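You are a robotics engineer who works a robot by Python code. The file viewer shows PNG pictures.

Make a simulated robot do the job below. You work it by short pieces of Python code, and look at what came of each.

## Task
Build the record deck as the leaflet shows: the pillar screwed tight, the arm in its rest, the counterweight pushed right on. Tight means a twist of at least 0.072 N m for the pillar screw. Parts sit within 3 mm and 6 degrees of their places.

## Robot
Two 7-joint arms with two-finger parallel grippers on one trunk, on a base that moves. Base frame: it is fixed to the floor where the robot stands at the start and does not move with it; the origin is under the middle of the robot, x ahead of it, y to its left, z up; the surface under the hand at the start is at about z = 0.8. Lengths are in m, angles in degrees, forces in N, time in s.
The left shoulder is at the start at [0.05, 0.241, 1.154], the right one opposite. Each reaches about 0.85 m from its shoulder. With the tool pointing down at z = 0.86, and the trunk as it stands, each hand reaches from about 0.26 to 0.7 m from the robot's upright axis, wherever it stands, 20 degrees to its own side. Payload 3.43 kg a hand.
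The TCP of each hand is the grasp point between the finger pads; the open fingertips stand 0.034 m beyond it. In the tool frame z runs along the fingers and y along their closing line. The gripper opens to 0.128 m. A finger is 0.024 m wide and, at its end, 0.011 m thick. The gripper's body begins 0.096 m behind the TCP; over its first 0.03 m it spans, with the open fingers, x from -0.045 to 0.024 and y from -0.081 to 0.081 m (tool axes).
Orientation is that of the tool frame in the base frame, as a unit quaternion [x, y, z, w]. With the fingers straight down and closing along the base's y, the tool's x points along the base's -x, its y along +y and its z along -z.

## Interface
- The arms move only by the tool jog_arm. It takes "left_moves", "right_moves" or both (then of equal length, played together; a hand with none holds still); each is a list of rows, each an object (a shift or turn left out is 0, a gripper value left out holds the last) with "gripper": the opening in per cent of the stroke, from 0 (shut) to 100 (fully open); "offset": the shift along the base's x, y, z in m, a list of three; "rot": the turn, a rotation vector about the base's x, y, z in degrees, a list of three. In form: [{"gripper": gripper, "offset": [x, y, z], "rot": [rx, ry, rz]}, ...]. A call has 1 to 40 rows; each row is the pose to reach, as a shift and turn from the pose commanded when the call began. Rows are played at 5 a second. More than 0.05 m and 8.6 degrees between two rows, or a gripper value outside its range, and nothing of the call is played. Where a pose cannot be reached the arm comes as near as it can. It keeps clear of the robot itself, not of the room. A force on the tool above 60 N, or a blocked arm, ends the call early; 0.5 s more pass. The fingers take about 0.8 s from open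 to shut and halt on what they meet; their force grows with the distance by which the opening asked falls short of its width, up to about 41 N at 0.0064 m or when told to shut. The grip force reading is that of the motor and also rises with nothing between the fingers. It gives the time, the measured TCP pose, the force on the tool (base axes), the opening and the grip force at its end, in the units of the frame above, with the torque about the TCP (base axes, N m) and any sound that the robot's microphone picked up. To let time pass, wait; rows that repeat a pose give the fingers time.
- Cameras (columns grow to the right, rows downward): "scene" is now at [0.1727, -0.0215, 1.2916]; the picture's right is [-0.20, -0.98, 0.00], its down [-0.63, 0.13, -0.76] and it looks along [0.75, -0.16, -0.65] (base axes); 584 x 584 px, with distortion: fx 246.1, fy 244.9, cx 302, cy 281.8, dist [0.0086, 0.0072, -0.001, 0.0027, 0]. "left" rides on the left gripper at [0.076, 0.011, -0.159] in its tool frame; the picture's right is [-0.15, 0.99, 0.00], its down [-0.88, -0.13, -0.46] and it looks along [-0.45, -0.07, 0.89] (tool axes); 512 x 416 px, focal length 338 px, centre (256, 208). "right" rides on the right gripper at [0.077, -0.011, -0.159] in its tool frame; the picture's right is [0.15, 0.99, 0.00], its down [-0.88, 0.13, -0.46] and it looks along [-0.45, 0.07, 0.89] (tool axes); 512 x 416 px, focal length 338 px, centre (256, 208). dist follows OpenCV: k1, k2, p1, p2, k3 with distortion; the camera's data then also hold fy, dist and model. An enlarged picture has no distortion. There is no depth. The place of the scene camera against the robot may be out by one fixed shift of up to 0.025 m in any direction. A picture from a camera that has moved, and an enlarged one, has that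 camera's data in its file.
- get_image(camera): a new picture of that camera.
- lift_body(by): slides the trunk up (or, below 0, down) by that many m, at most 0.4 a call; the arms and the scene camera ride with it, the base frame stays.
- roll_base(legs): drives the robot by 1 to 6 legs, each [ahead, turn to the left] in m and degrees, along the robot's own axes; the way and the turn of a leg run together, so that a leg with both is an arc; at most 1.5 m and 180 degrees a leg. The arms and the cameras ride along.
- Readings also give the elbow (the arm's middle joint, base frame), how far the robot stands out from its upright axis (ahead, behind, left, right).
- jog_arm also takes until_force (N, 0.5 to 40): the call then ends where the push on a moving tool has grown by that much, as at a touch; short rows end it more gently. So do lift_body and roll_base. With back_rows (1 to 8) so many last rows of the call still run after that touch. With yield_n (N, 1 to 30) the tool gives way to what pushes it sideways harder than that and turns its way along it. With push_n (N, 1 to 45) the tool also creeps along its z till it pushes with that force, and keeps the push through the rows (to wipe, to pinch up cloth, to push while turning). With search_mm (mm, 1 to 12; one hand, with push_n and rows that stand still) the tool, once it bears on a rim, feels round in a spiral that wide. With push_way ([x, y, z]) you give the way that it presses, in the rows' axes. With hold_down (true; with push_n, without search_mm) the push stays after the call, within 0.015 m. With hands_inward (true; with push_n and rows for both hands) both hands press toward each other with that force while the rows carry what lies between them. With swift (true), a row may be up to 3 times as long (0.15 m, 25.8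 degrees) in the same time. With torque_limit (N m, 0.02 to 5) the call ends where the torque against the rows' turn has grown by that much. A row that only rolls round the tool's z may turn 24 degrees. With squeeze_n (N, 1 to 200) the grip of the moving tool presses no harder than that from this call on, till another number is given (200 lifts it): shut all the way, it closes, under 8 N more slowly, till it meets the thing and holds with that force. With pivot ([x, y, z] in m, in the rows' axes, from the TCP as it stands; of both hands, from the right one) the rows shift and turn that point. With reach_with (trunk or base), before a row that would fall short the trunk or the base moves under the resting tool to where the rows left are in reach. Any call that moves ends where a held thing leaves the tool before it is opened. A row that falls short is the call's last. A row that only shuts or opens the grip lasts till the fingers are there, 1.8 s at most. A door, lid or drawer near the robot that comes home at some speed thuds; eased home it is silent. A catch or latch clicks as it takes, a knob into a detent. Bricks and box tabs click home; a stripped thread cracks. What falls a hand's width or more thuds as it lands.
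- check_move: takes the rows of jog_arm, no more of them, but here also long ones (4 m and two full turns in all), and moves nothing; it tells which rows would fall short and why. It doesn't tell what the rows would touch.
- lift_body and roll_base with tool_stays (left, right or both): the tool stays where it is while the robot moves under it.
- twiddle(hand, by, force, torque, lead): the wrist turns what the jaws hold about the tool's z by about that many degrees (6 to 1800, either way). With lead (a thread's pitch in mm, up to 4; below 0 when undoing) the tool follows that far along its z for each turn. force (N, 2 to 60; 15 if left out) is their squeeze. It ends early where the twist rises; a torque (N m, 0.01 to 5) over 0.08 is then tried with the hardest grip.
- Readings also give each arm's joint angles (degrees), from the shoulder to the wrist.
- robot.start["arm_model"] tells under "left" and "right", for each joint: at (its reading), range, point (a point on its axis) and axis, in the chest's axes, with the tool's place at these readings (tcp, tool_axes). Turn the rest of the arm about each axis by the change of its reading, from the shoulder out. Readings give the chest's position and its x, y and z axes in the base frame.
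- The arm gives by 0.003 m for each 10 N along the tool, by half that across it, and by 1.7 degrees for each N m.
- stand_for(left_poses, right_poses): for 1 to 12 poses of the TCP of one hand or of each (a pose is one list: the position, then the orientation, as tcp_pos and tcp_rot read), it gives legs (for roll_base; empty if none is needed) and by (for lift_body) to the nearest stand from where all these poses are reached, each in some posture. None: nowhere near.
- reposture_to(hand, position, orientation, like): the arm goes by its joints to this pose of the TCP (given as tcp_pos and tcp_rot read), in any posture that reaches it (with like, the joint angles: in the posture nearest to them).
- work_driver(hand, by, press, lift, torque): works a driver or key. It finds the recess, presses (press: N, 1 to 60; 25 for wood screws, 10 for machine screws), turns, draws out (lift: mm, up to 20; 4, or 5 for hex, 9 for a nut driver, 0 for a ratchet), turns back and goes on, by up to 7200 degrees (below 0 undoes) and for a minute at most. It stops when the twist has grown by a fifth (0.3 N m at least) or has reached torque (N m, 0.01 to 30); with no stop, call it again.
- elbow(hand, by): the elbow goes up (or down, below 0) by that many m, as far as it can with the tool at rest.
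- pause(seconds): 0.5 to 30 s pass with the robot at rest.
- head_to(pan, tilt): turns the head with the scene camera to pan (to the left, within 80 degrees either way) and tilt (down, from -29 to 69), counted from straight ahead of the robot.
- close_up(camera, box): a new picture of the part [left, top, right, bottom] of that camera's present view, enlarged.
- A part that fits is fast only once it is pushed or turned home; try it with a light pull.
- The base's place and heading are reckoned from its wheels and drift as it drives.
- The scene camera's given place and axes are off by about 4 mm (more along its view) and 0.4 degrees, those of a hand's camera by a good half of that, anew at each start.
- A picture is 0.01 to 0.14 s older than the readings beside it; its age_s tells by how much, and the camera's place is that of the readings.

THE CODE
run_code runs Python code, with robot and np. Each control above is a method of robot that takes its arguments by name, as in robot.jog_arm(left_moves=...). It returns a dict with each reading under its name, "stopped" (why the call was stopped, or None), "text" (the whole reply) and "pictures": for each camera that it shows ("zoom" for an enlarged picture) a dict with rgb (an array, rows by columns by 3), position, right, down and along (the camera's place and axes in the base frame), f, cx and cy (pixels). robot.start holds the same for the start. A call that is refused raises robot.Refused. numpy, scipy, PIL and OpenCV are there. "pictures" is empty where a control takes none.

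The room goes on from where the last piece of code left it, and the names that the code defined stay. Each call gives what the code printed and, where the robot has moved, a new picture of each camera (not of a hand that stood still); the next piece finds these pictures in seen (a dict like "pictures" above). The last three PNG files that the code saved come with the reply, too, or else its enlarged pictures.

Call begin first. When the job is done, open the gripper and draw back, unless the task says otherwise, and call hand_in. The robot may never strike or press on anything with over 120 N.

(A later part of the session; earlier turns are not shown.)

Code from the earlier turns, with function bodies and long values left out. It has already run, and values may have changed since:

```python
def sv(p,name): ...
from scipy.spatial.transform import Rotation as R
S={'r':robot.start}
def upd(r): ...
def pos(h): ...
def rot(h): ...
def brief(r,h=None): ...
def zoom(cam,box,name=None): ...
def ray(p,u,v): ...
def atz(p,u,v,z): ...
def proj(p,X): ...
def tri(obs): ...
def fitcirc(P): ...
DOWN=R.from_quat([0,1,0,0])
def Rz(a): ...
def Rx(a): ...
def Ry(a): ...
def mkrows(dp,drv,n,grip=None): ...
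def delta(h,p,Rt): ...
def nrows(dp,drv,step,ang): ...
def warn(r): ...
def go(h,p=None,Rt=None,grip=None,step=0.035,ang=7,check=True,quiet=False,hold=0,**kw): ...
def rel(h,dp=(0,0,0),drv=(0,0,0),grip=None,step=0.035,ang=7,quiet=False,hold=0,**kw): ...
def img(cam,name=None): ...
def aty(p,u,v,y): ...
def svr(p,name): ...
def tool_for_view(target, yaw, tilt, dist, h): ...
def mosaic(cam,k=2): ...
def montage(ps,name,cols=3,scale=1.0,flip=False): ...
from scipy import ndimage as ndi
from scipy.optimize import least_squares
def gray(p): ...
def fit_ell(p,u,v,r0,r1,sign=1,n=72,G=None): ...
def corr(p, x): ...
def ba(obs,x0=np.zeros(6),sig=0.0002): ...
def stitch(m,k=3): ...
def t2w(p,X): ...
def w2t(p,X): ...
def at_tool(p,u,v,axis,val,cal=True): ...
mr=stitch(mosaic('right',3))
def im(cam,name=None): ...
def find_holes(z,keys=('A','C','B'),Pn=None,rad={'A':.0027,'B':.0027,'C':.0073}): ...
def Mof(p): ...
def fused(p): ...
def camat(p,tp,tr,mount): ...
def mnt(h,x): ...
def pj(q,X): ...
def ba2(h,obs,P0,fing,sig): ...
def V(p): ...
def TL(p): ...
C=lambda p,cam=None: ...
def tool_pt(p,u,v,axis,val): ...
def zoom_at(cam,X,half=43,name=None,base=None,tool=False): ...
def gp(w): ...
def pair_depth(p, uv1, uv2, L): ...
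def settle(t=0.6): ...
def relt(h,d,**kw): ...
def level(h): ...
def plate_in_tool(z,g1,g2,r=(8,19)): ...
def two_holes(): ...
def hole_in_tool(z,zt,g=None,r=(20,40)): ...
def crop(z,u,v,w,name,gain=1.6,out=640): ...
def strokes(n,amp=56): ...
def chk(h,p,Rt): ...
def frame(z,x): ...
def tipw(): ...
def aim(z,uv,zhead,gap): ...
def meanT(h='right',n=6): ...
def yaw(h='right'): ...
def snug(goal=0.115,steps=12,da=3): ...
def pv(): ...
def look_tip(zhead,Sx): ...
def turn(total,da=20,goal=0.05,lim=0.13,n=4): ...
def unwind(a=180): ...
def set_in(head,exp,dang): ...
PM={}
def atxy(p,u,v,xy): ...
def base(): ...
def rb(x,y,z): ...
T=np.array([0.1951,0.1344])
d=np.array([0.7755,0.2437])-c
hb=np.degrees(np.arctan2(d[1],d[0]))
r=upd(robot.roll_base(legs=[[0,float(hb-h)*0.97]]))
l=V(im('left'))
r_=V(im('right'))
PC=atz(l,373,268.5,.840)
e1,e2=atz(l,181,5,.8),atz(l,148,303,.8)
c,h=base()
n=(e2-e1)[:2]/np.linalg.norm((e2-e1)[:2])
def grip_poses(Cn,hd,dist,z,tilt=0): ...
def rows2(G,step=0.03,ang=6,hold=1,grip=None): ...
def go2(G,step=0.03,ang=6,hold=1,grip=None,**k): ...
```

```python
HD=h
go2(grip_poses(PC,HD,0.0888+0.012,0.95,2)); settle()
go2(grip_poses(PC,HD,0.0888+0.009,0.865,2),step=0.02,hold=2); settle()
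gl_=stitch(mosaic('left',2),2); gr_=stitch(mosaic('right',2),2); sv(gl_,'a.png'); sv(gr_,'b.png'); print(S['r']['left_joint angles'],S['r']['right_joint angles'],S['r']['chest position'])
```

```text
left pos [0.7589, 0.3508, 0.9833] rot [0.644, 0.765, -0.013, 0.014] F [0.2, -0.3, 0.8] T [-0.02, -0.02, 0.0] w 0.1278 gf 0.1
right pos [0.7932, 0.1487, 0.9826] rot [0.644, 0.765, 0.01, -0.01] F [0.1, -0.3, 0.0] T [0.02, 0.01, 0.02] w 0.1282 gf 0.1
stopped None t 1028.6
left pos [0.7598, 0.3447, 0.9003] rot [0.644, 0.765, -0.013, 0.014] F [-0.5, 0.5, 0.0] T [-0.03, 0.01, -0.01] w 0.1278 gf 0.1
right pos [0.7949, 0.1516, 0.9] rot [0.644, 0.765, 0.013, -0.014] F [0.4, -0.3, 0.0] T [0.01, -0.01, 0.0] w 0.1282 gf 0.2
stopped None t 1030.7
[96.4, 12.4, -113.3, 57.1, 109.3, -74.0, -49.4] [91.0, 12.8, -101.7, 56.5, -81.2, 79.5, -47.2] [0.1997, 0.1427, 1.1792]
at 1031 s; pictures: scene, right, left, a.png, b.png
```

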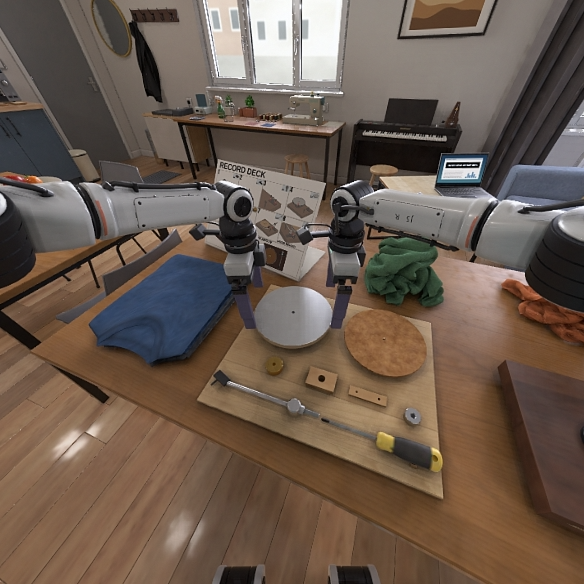

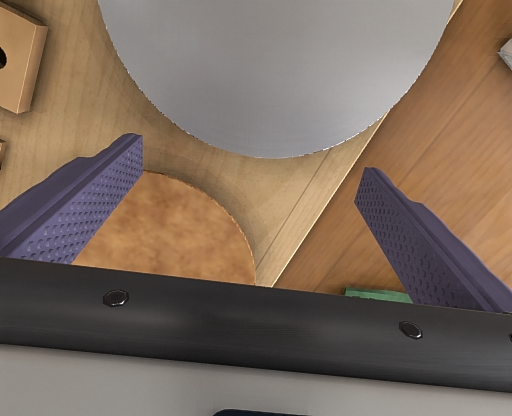

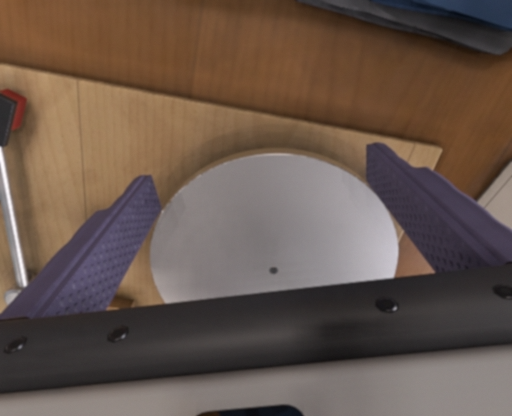

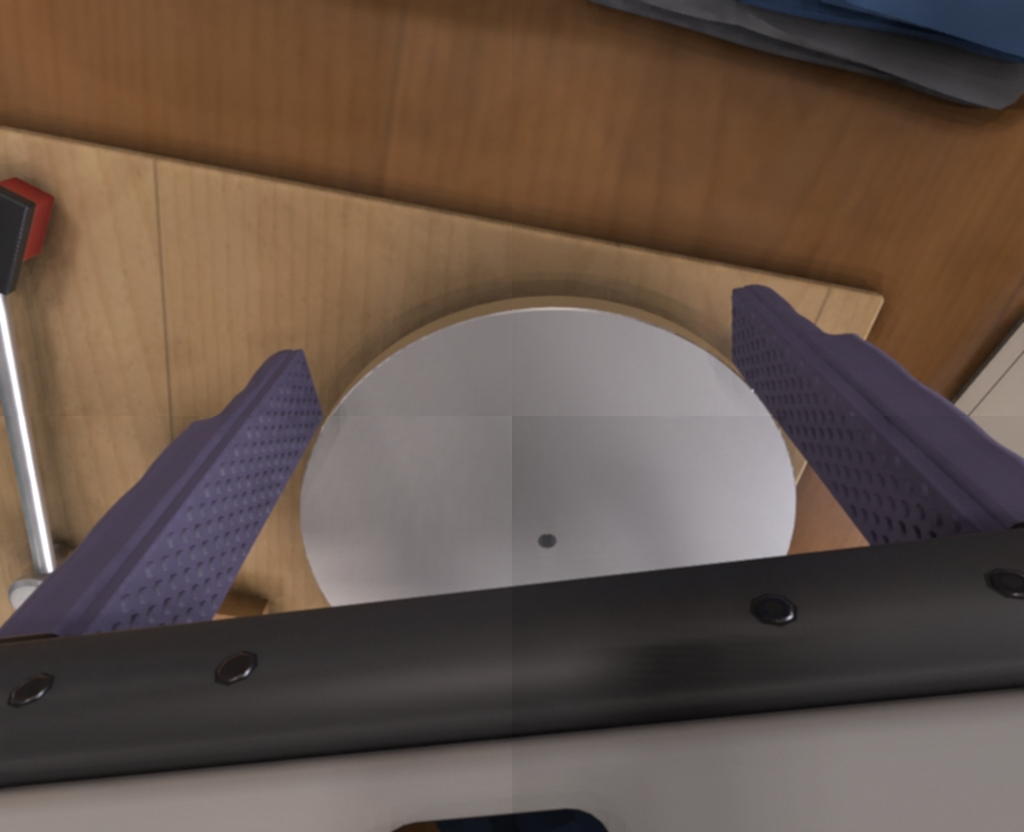

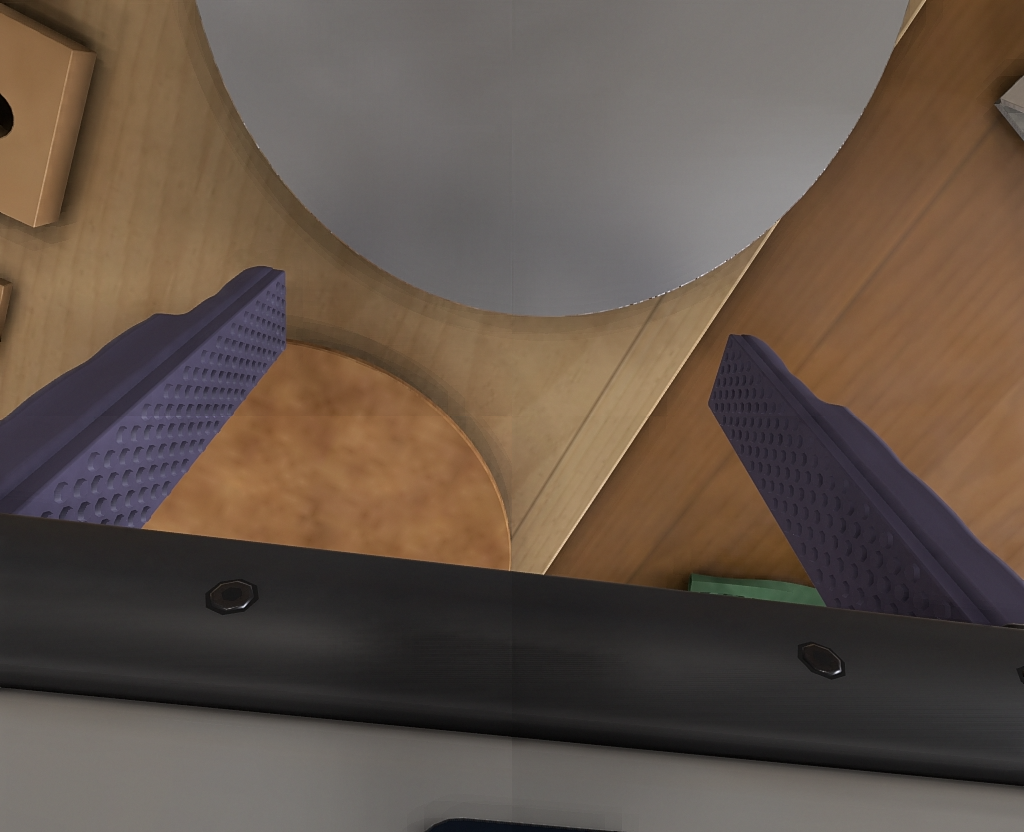

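```python
def rimfit(p,c0,r0,z,w=0.005,amin=0,amax=360,ymax=None,show=None,fixr=None):
    q=V(p); G=ndi.gaussian_filter(np.asarray(p['rgb']).astype(float),(1,1,0)); H,W=G.shape[:2]; c=np.array(c0[:2],float); pts=[]; px=[]
    for a in np.radians(np.arange(amin,amax,2.)):
        rr=np.arange(r0-w,r0+w,0.00008); X=np.c_[c[0]+rr*np.cos(a),c[1]+rr*np.sin(a),np.full(len(rr),z)]; uv=proj(q,X)
        if uv.min()<3 or uv[:,0].max()>W-3 or uv[:,1].max()>(ymax or H)-3: continue
        s=np.stack([ndi.map_coordinates(G[...,k],[uv[:,1]-.5,uv[:,0]-.5],order=1) for k in range(3)],1)
        s=s/(s.sum(1,keepdims=True)+30)*300 if show=='chroma' else s
        g=np.linalg.norm(np.gradient(ndi.gaussian_filter1d(s,2,axis=0),axis=0),axis=1); k=g.argmax(); pts.append(X[k,:2]); px.append(uv[k])
    pts=np.array(pts); best=None; rng=np.random.default_rng(1)
    for i in range(400):
        cc,rr,_=fitcirc(pts[rng.choice(len(pts),3,replace=False)])
        if abs(rr-r0)>0.004: continue
        inl=np.abs(np.linalg.norm(pts-cc,axis=1)-rr)<0.0004
        if best is None or inl.sum()>best.sum(): best=inl
    cc,rr,e=fitcirc(pts[best])
    if fixr: cc=least_squares(lambda x: np.linalg.norm(pts[best]-x,axis=1)-fixr,cc).x
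    return np.r_[cc,z],rr,int(best.sum()),len(pts)
cr=rimfit(gr_,PC,0.1,0.840); cl=rimfit(gl_,PC,0.1,0.840,w=0.003,ymax=560); print(cr,cl)
hl=atz(V(gl_),547,541,.840); print('hole left',hl)
print('in tool',w2t(V(gr_),cr[0]),w2t(V(gl_),hl))
```

```text
(array([0.7763, 0.2505, 0.84  ]), np.float64(0.09939557498591892), 77, 85) (array([0.7755, 0.2506, 0.84  ]), np.float64(0.09961566091512247), 75, 94)
hole left [0.7755 0.2497 0.84  ]
in tool [ 0.0982 -0.0009  0.0644] [-0.0943 -0.0016  0.0632]
at 1031 s; pictures: none, as the robot has not moved
```

```python
PC=np.array([0.776,0.2503,0.840])
G=grip_poses(PC,HD,0.0888+0.005,0.825,2)
go2(G,step=0.008,hold=2,until_force=5); settle()
gl_=stitch(mosaic('left',2),2); gr_=stitch(mosaic('right',2),2); montage([gl_,gr_],'a.png',2,0.75)
cr=rimfit(gr_,PC,0.1,0.840); cl=rimfit(gl_,PC,0.1,0.840,w=0.003,ymax=560); print(cr,cl)
print('in tool',w2t(V(gr_),cr[0]),w2t(V(gl_),cl[0]))
zoom_at('scene',PC,60,'b.png');
```

```text
left pos [0.7579, 0.3443, 0.8603] rot [0.644, 0.765, -0.009, 0.011] F [0.6, 0.3, -0.3] T [0.02, 0.03, -0.01] w 0.1278 gf 0.1
right pos [0.7919, 0.1566, 0.859] rot [0.644, 0.765, 0.013, -0.014] F [0.0, 0.5, -0.1] T [0.02, 0.0, -0.02] w 0.1282 gf 0.2
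stopped None t 1033.7
(array([0.7752, 0.2506, 0.84  ]), np.float64(0.09910646953891535), 79, 84) (array([0.7746, 0.253 , 0.84  ]), np.float64(0.09790641126421115), 52, 74)
in tool [ 0.0949 -0.0005  0.0229] [-0.0921  0.0002  0.0225]
at 1034 s; pictures: scene, right, left, a.png, b.png
```

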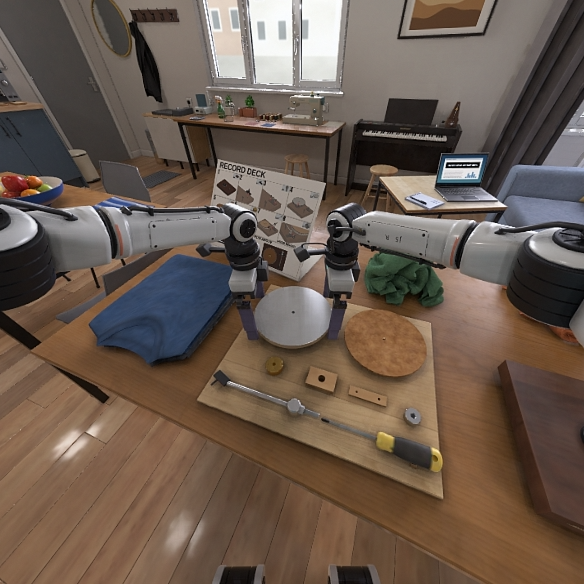

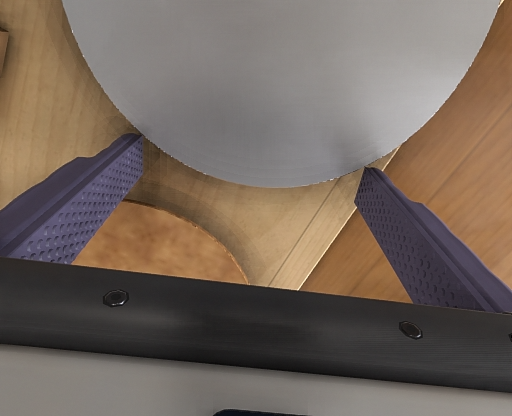

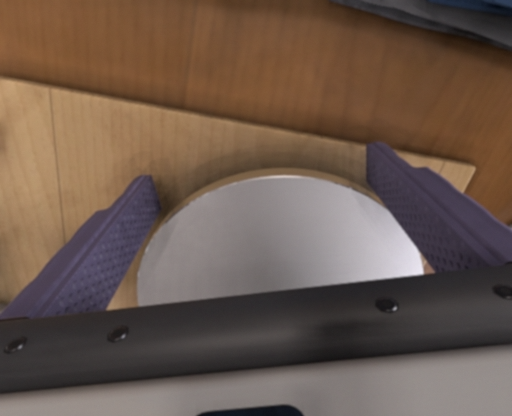

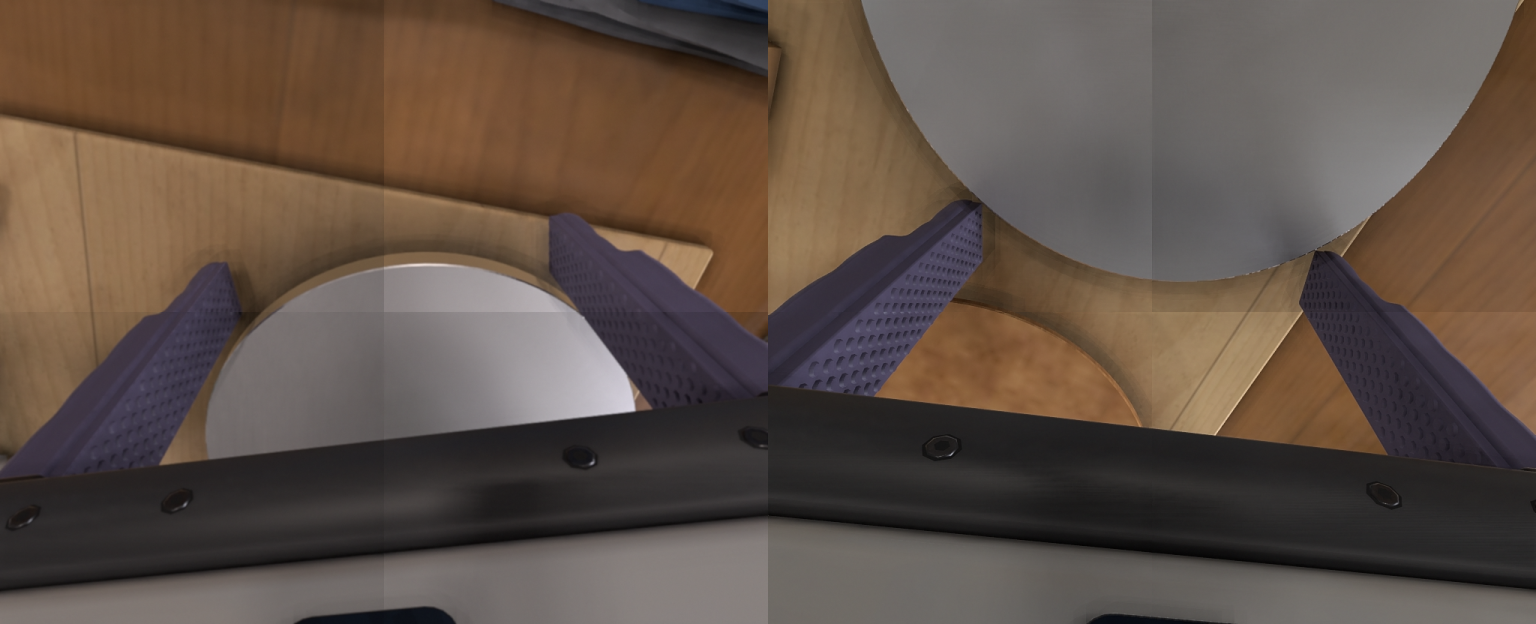

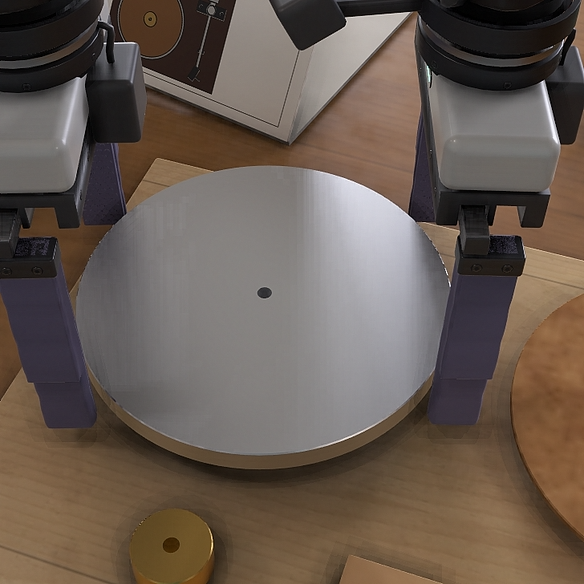

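```python
def mid_pivot(zoff=-0.025): 
    m=(pos('left')+pos('right'))/2+[0,0,zoff]; return [float(x) for x in m-pos('right')]
def both(dp=(0,0,0),drv=(0,0,0),step=0.01,ang=3,hold=1,force=None,quiet=False,**k):
    dp=np.array(dp,float); drv=np.array(drv,float); rows=mkrows(dp,drv,nrows(dp,drv,step,ang)); rows+=[rows[-1]]*hold
    if force: k.update(hands_inward=True,push_n=force)
    r=upd(robot.jog_arm(left_moves=rows,right_moves=rows,pivot=mid_pivot(),**k)); warn(r)
    if not quiet: brief(r); print('  mid',(pos('left')+pos('right'))/2,'span',np.linalg.norm(pos('left')-pos('right')))
    return r
ly=Rz(HD).apply([0,1,0])
r=upd(robot.jog_arm(left_moves=mkrows(-ly*0.003+[0,0,-0.001],np.zeros(3),2),right_moves=mkrows(ly*0.004,np.zeros(3),2))); brief(r)
both(hold=10,force=14); settle(1); print(S['r']['left_mean force'],S['r']['right_mean force'])
zoom_at('scene',PC,60,'b.png');
```

```text
left pos [0.7602, 0.3424, 0.8578] rot [0.644, 0.765, -0.009, 0.01] F [0.2, -0.1, 0.0] T [0.01, -0.02, -0.01] w 0.1278 gf 0.0
right pos [0.7907, 0.1592, 0.8592] rot [0.644, 0.765, 0.013, -0.014] F [-0.4, 0.6, -0.4] T [0.01, 0.0, 0.04] w 0.1282 gf 0.1
stopped None t 1034.9
left pos [0.7603, 0.3379, 0.8581] rot [0.643, 0.766, -0.002, 0.0] F [-3.7, 13.7, 1.4] T [0.35, 0.06, -0.15] w 0.1279 gf 1.2
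right pos [0.7913, 0.1628, 0.8584] rot [0.645, 0.764, 0.004, -0.005] F [-0.4, -14.5, 2.4] T [-0.47, -0.05, 0.14] w 0.1282 gf 0.0
stopped None t 1037.2
  mid [0.7758 0.2503 0.8582] span 0.17782322682934307
[-3.47, 13.0, 1.72] [0.07, -15.33, 2.01]
at 1038 s; pictures: scene, right, left, b.png
```

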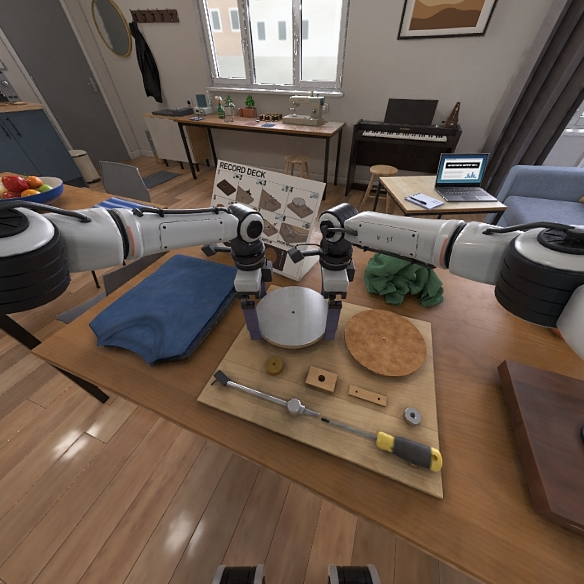

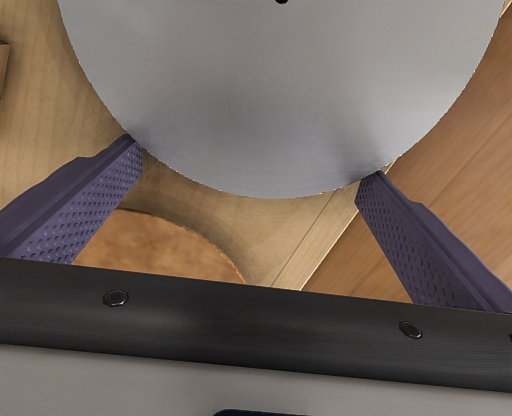

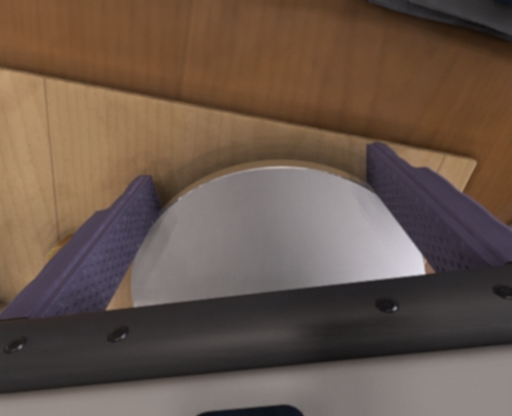

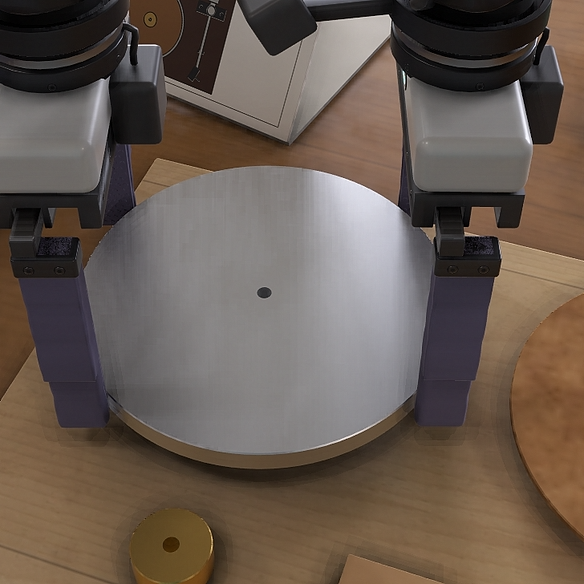

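```python
def forces(t=1):
    r=settle(t); L,Rr=np.array(r['left_mean force']),np.array(r['right_mean force']); print('FL',L,'FR',Rr,'sum',L+Rr); return L+Rr
both([0,0,0.004],step=0.001,hold=2,force=15); forces()
zoom_at('scene',PC,60,'b.png');
```

```text
left pos [0.7611, 0.3379, 0.8574] rot [0.644, 0.765, -0.001, -0.001] F [-1.6, 14.5, -4.7] T [0.44, 0.03, -0.14] w 0.1279 gf 0.9
right pos [0.7918, 0.1631, 0.8584] rot [0.645, 0.764, 0.003, -0.004] F [2.1, -14.7, -5.0] T [-0.55, 0.0, 0.21] w 0.1282 gf 0.1
stopped None t 1039.6
  mid [0.7764 0.2505 0.8579] span 0.17747825218882451
FL [-2.2  14.36 -4.64] FR [  2.46 -14.84  -4.6 ] sum [ 0.26 -0.48 -9.24]
at 1041 s; pictures: scene, b.png
```

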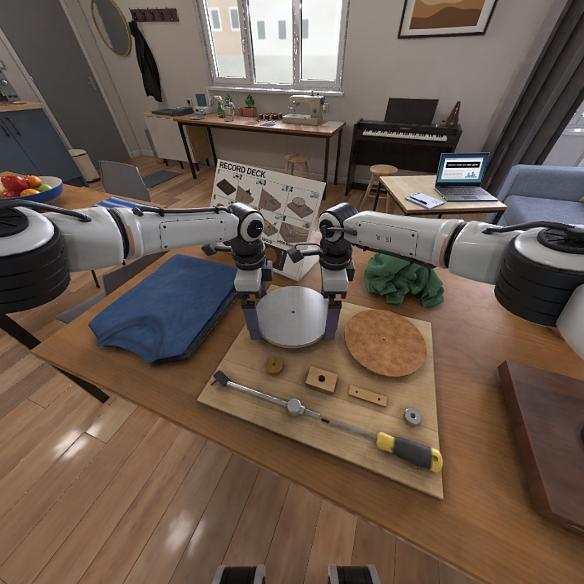

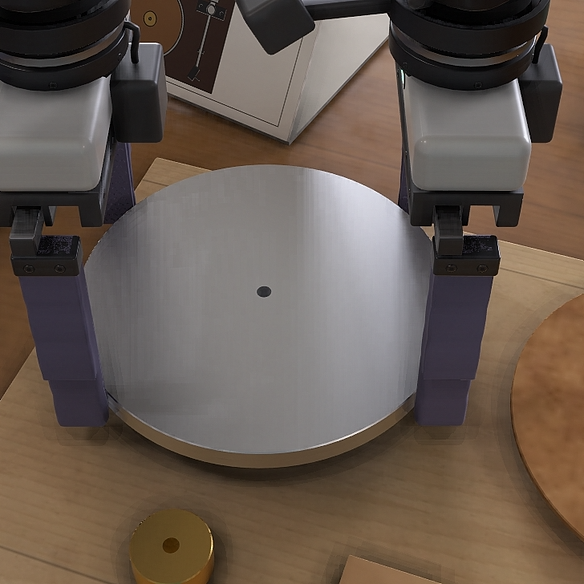

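```python
fw=Rz(HD).apply([1,0,0])
L=mkrows(ly*0.0005,-fw*1.5,4); Rr=mkrows(-ly*0.0005,fw*1.5,4)
r=upd(robot.jog_arm(left_moves=L+[L[-1]]*4,right_moves=Rr+[Rr[-1]]*4,hands_inward=True,push_n=20)); warn(r); brief(r); forces()
both([0,0,0.006],step=0.001,hold=2,force=20); forces()
def hole_px():
    p=dict(zoom('right',[240,0,325,69])); p.update(cam='right',tp=pos('right'),tr=rot('right')); return p
def rim_px():
    p=dict(zoom('right',[100,110,185,179])); return p
h1=hole_px(); r1=rim_px(); s1_=zoom('scene',[240,305,275,345]); forces(8); h2=hole_px(); r2=rim_px(); s2_=zoom('scene',[240,305,275,345])
montage([h1,r1,s1_,h2,r2,s2_],'a.png',3,0.8)
```

```text
left pos [0.7607, 0.3384, 0.8573] rot [0.642, 0.766, -0.005, 0.004] F [-2.3, 18.8, -3.8] T [0.62, 0.21, 0.06] w 0.128 gf 0.2
right pos [0.7928, 0.1625, 0.8589] rot [0.643, 0.766, 0.006, -0.009] F [0.7, -20.0, -4.1] T [-0.66, -0.29, 0.3] w 0.1283 gf 0.0
stopped None t 1042.4
FL [-2.29 19.56 -4.13] FR [  1.03 -20.    -4.16] sum [-1.26 -0.44 -8.29]
left pos [0.7618, 0.3378, 0.8631] rot [0.643, 0.766, -0.004, 0.004] F [-2.0, 19.7, -6.4] T [0.65, 0.27, -0.02] w 0.128 gf 0.5
right pos [0.792, 0.1629, 0.8622] rot [0.644, 0.765, 0.006, -0.009] F [3.0, -19.8, -6.0] T [-0.68, -0.27, 0.23] w 0.1283 gf 0.0
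stopped None t 1045.2
  mid [0.7769 0.2503 0.8626] span 0.17749045044734096
FL [-2.66 20.04 -5.08] FR [  2.42 -20.1   -5.47] sum [ -0.24  -0.06 -10.55]
FL [-2.33 20.02 -5.19] FR [  2.35 -20.07  -5.43] sum [  0.02  -0.05 -10.62]
at 1054 s; pictures: scene, right, left, a.png
```

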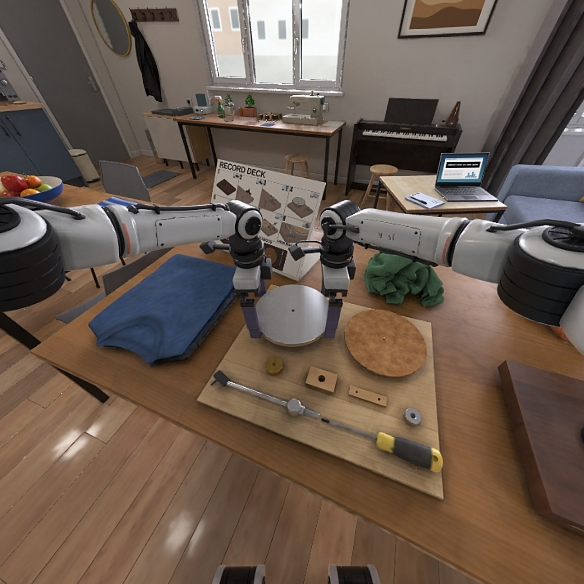

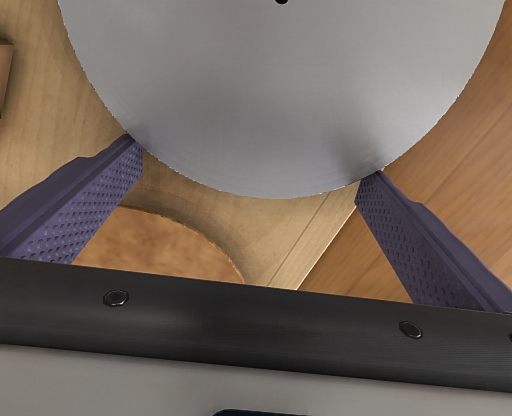

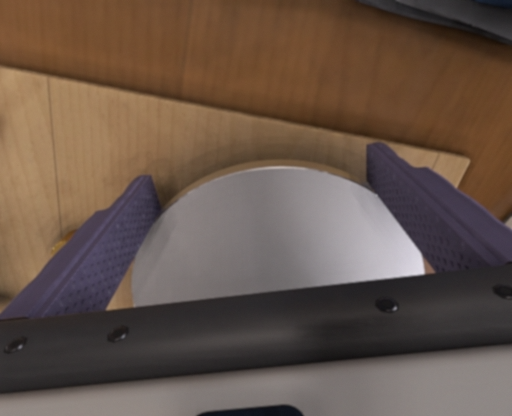

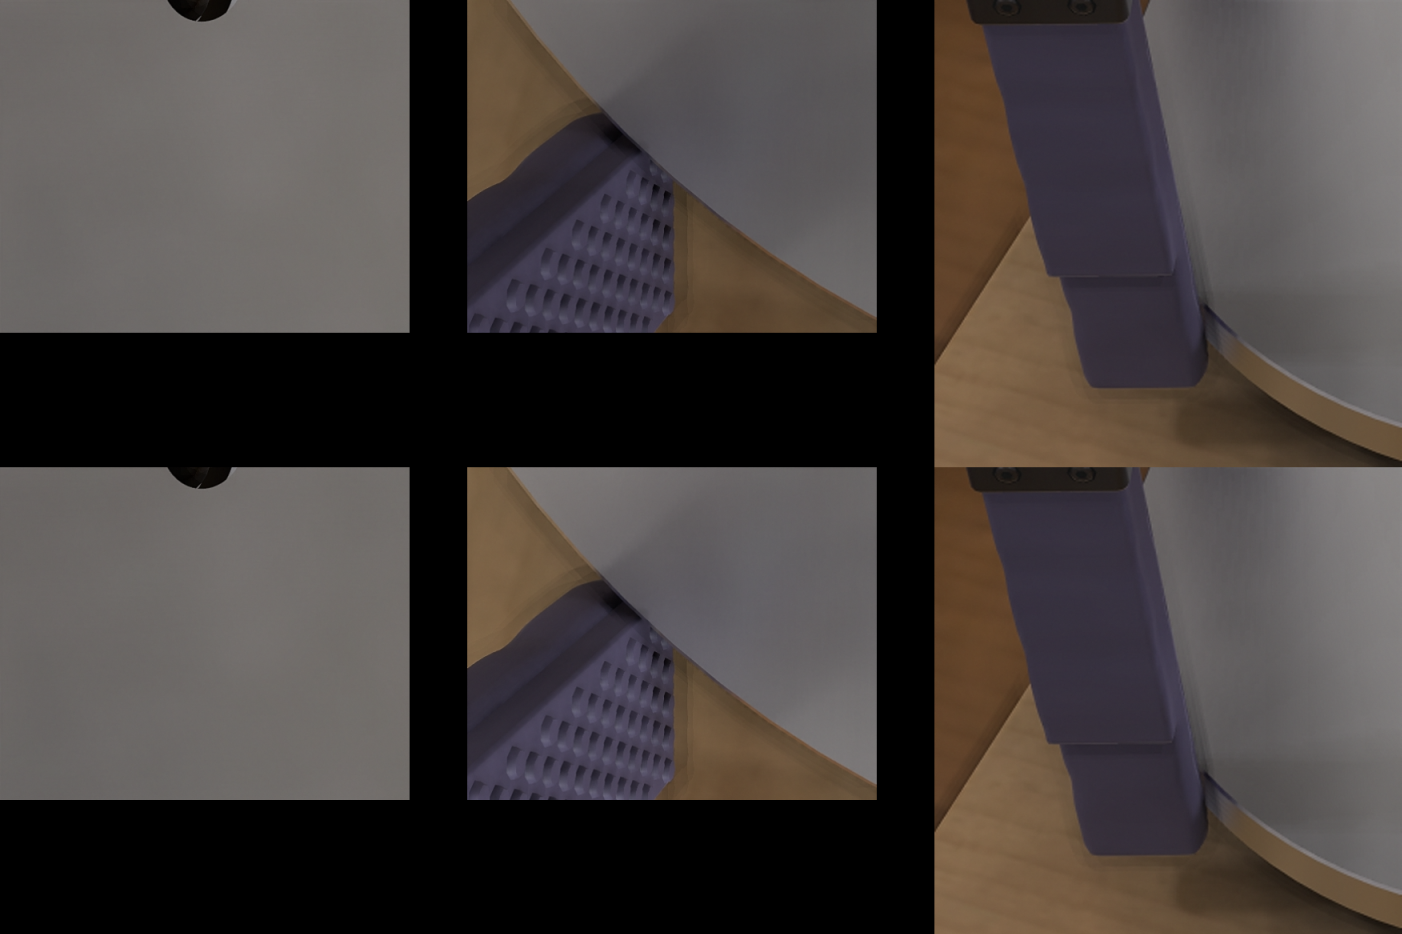

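```python
both([0,0,0.02],step=0.002,hold=1,force=21); forces(0.5)
both([0,0,0.10],step=0.006,hold=2,force=21); forces()
zoom_at('scene',PC+[0,0,0.06],80,'b.png');
```

```text
left pos [0.7621, 0.3378, 0.8822] rot [0.644, 0.765, -0.003, 0.002] F [-4.3, 22.3, -5.4] T [0.71, 0.2, -0.12] w 0.128 gf 1.1
right pos [0.7915, 0.1635, 0.8822] rot [0.645, 0.764, 0.005, -0.008] F [2.3, -21.6, -5.2] T [-0.75, -0.27, 0.19] w 0.1283 gf 0.5
stopped None t 1056.8
  mid [0.7768 0.2506 0.8822] span 0.1767621282967593
FL [-3.24 21.33 -4.9 ] FR [  3.4  -20.95  -5.33] sum [  0.16   0.38 -10.23]
left pos [0.7622, 0.3371, 0.9839] rot [0.644, 0.765, -0.004, 0.003] F [-2.7, 20.9, -5.5] T [0.68, 0.18, -0.16] w 0.128 gf 1.1
right pos [0.7918, 0.1628, 0.9831] rot [0.645, 0.764, 0.005, -0.009] F [3.3, -21.3, -5.3] T [-0.69, -0.21, 0.23] w 0.1283 gf 0.2
stopped None t 1061.3
  mid [0.777  0.25   0.9835] span 0.17679731332800283
FL [-3.37 21.23 -5.51] FR [  3.27 -21.4   -4.99] sum [ -0.1   -0.17 -10.5 ]
at 1062 s; pictures: scene, right, left, b.png
```

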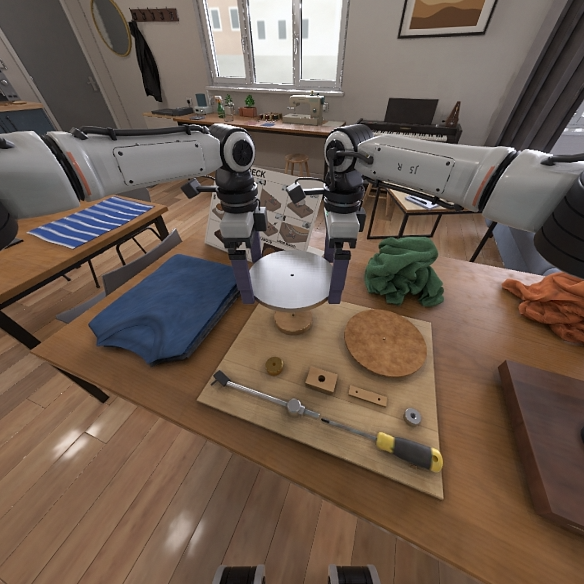

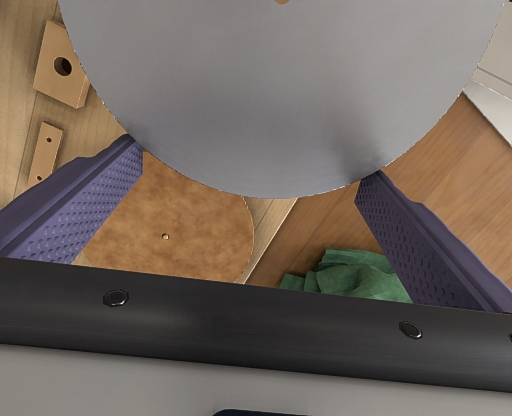

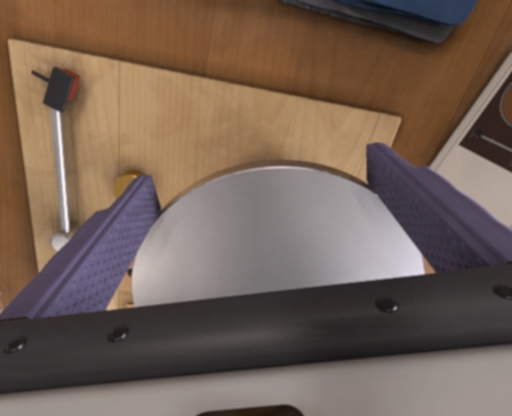

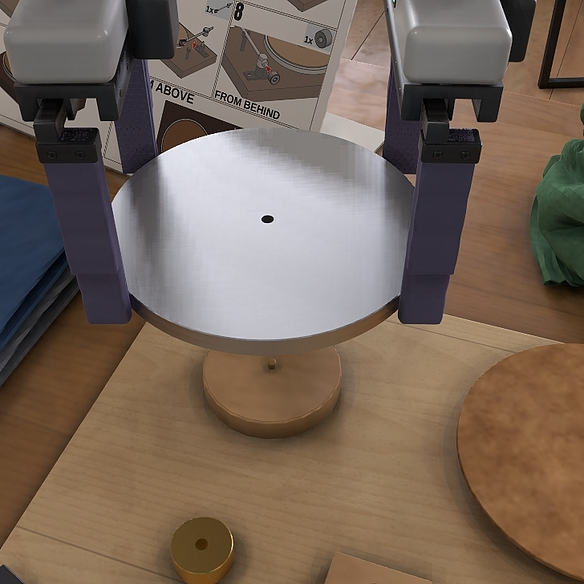

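```python
r=upd(robot.roll_base(legs=[[0,-25]])); warn(r); forces(); print(base(),pos('left'),pos('right'))
h1=rim_px()
c,h=base(); d=np.array([0.568,-0.314])-c; hb=np.degrees(np.arctan2(d[1],d[0]))
r=upd(robot.roll_base(legs=[[0,float(hb-h)*0.975]])); warn(r); forces(); print(base(),hb,pos('left'),pos('right'),(pos('left')+pos('right'))/2)
montage([r2,h1,rim_px()],'a.png',3,0.8)
zoom_at('scene',[0.568,-0.314,0.9],110,'b.png');
```

```text
FL [ 6.34 19.8  -5.48] FR [ -6.55 -19.89  -5.71] sum [ -0.21  -0.09 -11.19]
(array([0.2009, 0.1414]), np.float64(-15.289792552604585)) [0.7914 0.0807 0.9827] [ 0.7439 -0.0897  0.9837]
FL [16.34 13.01 -5.22] FR [-16.52 -13.08  -5.39] sum [ -0.18  -0.07 -10.61]
(array([0.1995, 0.1417]), np.float64(-50.61183034435738)) -51.12755553111349 [ 0.647  -0.25    0.9832] [ 0.5093 -0.3624  0.9843] [ 0.5781 -0.3062  0.9837]
at 1069 s; pictures: scene, right, left, a.png, b.png
```

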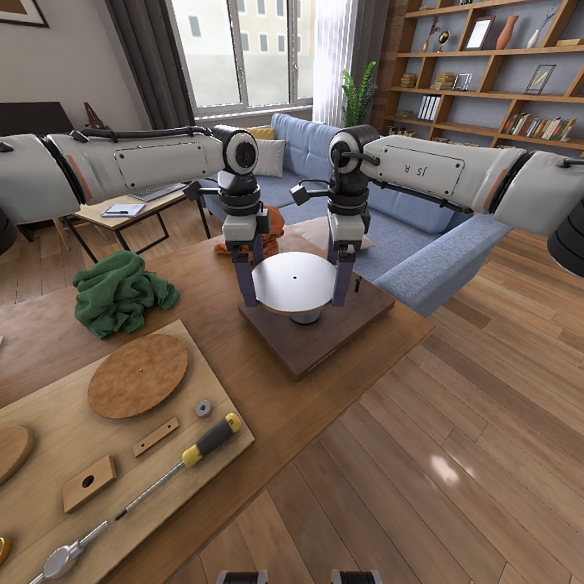

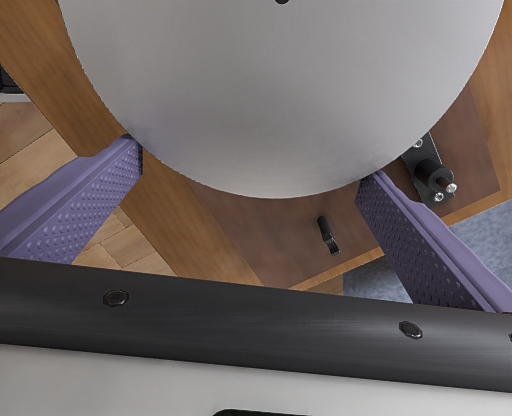

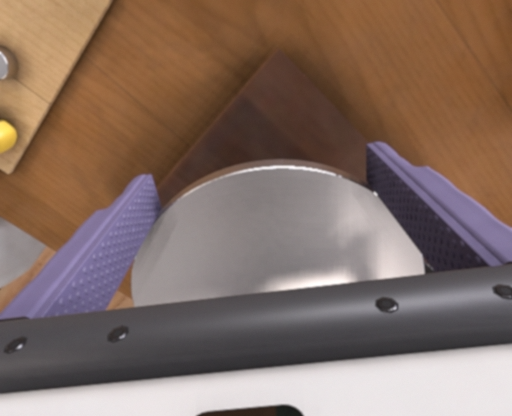

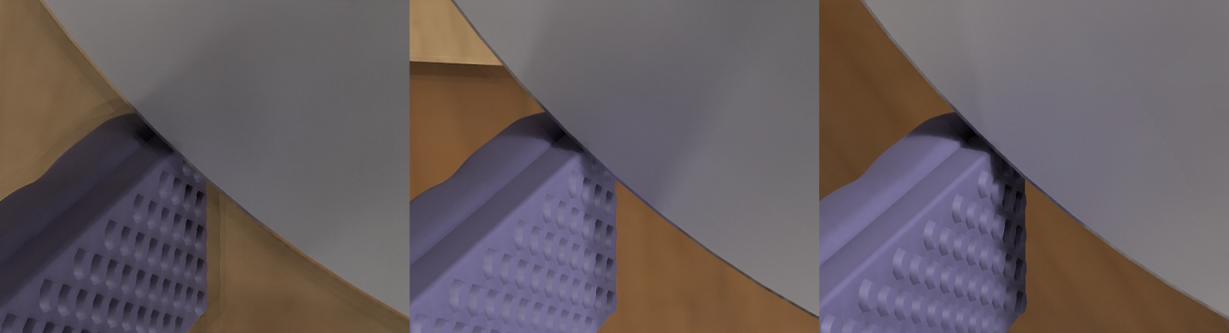

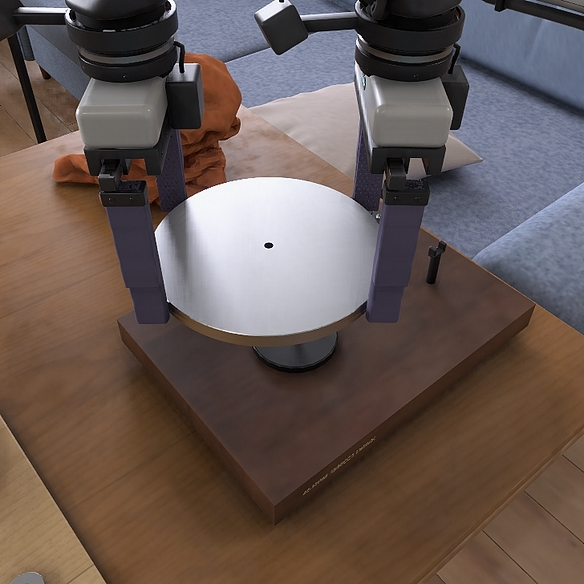

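```python
def zb(cam,box):
    p=dict(zoom(cam,box)); p['cam']=cam
    if cam!='scene': p['tp']=pos(cam); p['tr']=rot(cam)
    return p
zp=zb('right',[400,125,510,214]); sv(zp,'a.png'); zh=hole_px(); sv(zh,'b.png')
print({k:proj(V(zp),PM[k]+[0.001,0.005,0]) for k in('sA','sB','pin','BR')})
gr_=stitch(mosaic('right',2),2)
mid=(pos('left')+pos('right'))/2; ztop=V(gr_)['tp'][2]-0.0195
cr=rimfit(gr_,mid,0.1,ztop); print(cr,w2t(V(gr_),cr[0]))
```

```text
{'sA': array([210.3123, 281.3163]), 'sB': array([105.985 ,  21.9079]), 'pin': array([275.6956, 229.7302]), 'BR': array([505.3219, 238.5987])}
(array([ 0.5779, -0.3053,  0.9646]), np.float64(0.09962916756240572), 85, 87) [ 0.0887 -0.0002  0.0214]
at 1069 s; pictures: a.png, b.png
```

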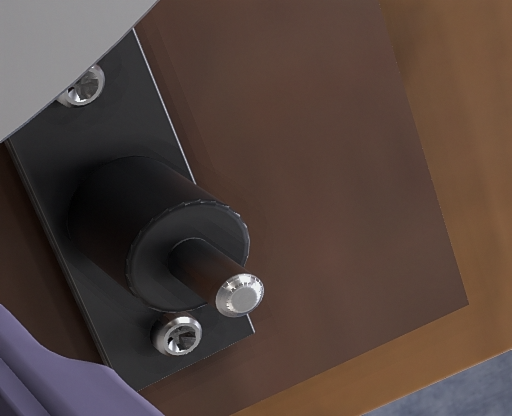

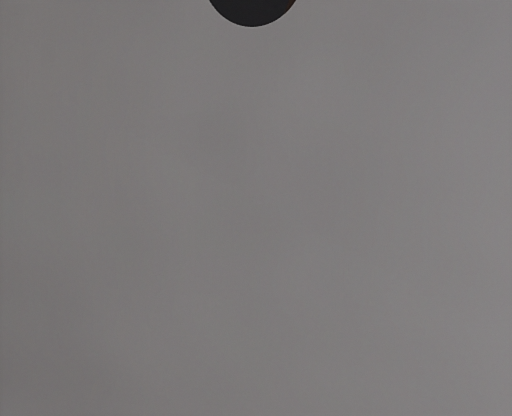

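```python
q=V(mr); Cm=atz(q,603.5,595.5,.845); off=np.r_[(PM['pin']-Cm)[:2],0]
print('off',off,'spin chk',atz(q,995.5,454.5,.8824)+off,PM['spin'],'BR chk',atz(q,492,702,.845)+off,PM['BR'],'A',atz(q,536.5,596.5,.845)+off,'B',atz(q,670.5,594.5,.845)+off)
PM['FR']=atz(q,398,111,.845)+off; PM['FL']=atz(q,1339,97,.845)+off; print(PM['FR'],PM['FL'])
zf=zb('right',[250,215,360,304]); sv(zf,'a.png')
zl=zb('left',[235,20,325,93]); sv(zl,'b.png')
HT=tool_pt(zh,252.5,-22.5,2,0.0214); print('hole in tool',HT)
```

```text
off [0.0016 0.0015 0.    ] spin chk [ 0.5675 -0.3194  0.8824] [ 0.5669 -0.3195  0.8824] BR chk [ 0.6546 -0.559   0.845 ] [ 0.6556 -0.559   0.845 ] A [ 0.6057 -0.5218  0.845 ] B [ 0.6169 -0.4626  0.845 ]
[ 0.4091 -0.5124  0.845 ] [ 0.4721 -0.1782  0.845 ]
hole in tool [ 0.0878 -0.      0.0214]
at 1069 s; pictures: a.png, b.png
```

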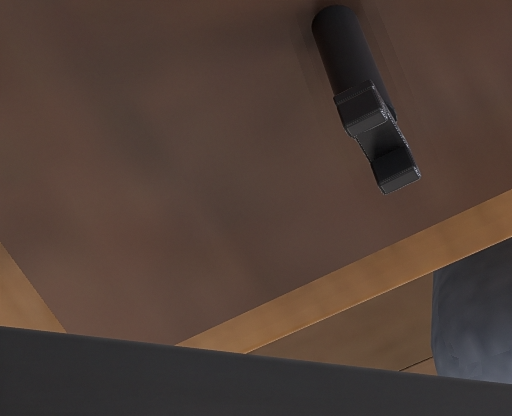

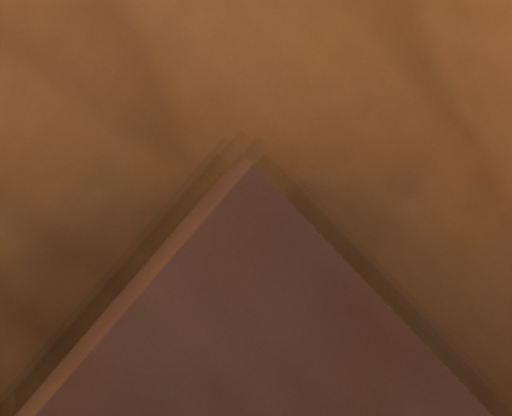

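```python
PM['spin']=np.array([0.5672,-0.3195,0.8824]); PM['BR']=np.array([0.6551,-0.559,0.845])
def locate(obs,freez=True):
    c0=PM['spin']
    def T(x,X): return Rz(x[3]).apply(X-c0)+c0+x[:3]
    qs=[V(o[0]) for o in obs]
    def res(x): return np.r_[np.concatenate([(pj(q,T(x,PM[o[1]]))-o[2:4])/q['f']*np.linalg.norm(PM[o[1]]-q['position'])/0.0003 for q,o in zip(qs,obs)]),x[2]/0.001]
    s=least_squares(res,np.zeros(4),x_scale=[1e-3,1e-3,1e-3,.1]); print('shift',s.x[:3]*1e3,'yaw',round(s.x[3],2),'res',np.round(s.fun*.3,2)); return {k:T(s.x,v) for k,v in PM.items()}
NOW=locate([(zp,'sA',179,338),(zp,'sB',83,85),(zp,'pin',241.5,297),(zp,'BR',468.5,304),(zf,'FR',100.4,379.4)])
q=V(zp); hw=t2w(q,HT); print('spindle',NOW['spin'],'hole',hw,'diff',NOW['spin']-hw)
print('left BL',atz(V(zl),252,165,.845),NOW['BL'])
```

```text
shift [-6.8087 -1.5274  0.5774] yaw -0.8 res [ 0.46  0.35 -0.52  0.34  0.19  0.21  0.03 -0.48 -0.17 -0.45  0.17]
spindle [ 0.5604 -0.321   0.883 ] hole [ 0.5773 -0.3061  0.9646] diff [-0.0169 -0.0149 -0.0816]
left BL [ 0.7125 -0.2295  0.845 ] [ 0.711  -0.2279  0.8456]
at 1069 s; pictures: none, as the robot has not moved
```

```python
both([-0.0169,-0.0149,-0.01],step=0.004,hold=1,force=21,quiet=True)
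both([0,0,-0.047],step=0.004,hold=3,force=21); forces()
b_=im('right'); q=V(b_); print({k:proj(q,NOW[k]) for k in('sA','sB','pin','BR','restfoot','FR')})
zp=zb('right',[402,125,512,214]); sv(zp,'a.png'); zh=hole_px(); zf=zb('right',[290,205,400,294]); montage([zh,zf],'b.png',2)
```

```text
left pos [0.6296, -0.266, 0.9253] rot [0.94, 0.34, -0.006, 0.001] F [16.3, 12.6, -5.5] T [0.54, -0.49, -0.23] w 0.1279 gf 1.2
right pos [0.4924, -0.3777, 0.9278] rot [0.941, 0.337, 0.01, -0.005] F [-16.5, -13.6, -5.7] T [-0.55, 0.51, 0.26] w 0.1283 gf 0.4
stopped None t 1074.0
  mid [ 0.561  -0.3218  0.9265] span 0.17693778567620883
FL [16.2 13.  -5. ] FR [-16.29 -12.86  -5.5 ] sum [ -0.09   0.14 -10.5 ]
{'sA': array([485.6157, 201.2206]), 'sB': array([463.0547, 132.9738]), 'pin': array([513.4997, 190.5552]), 'BR': array([561.0077, 191.2639]), 'restfoot': array([338.7455, 228.3815]), 'FR': array([276.8259, 317.5447])}
at 1075 s; pictures: scene, right, left, a.png, b.png
```

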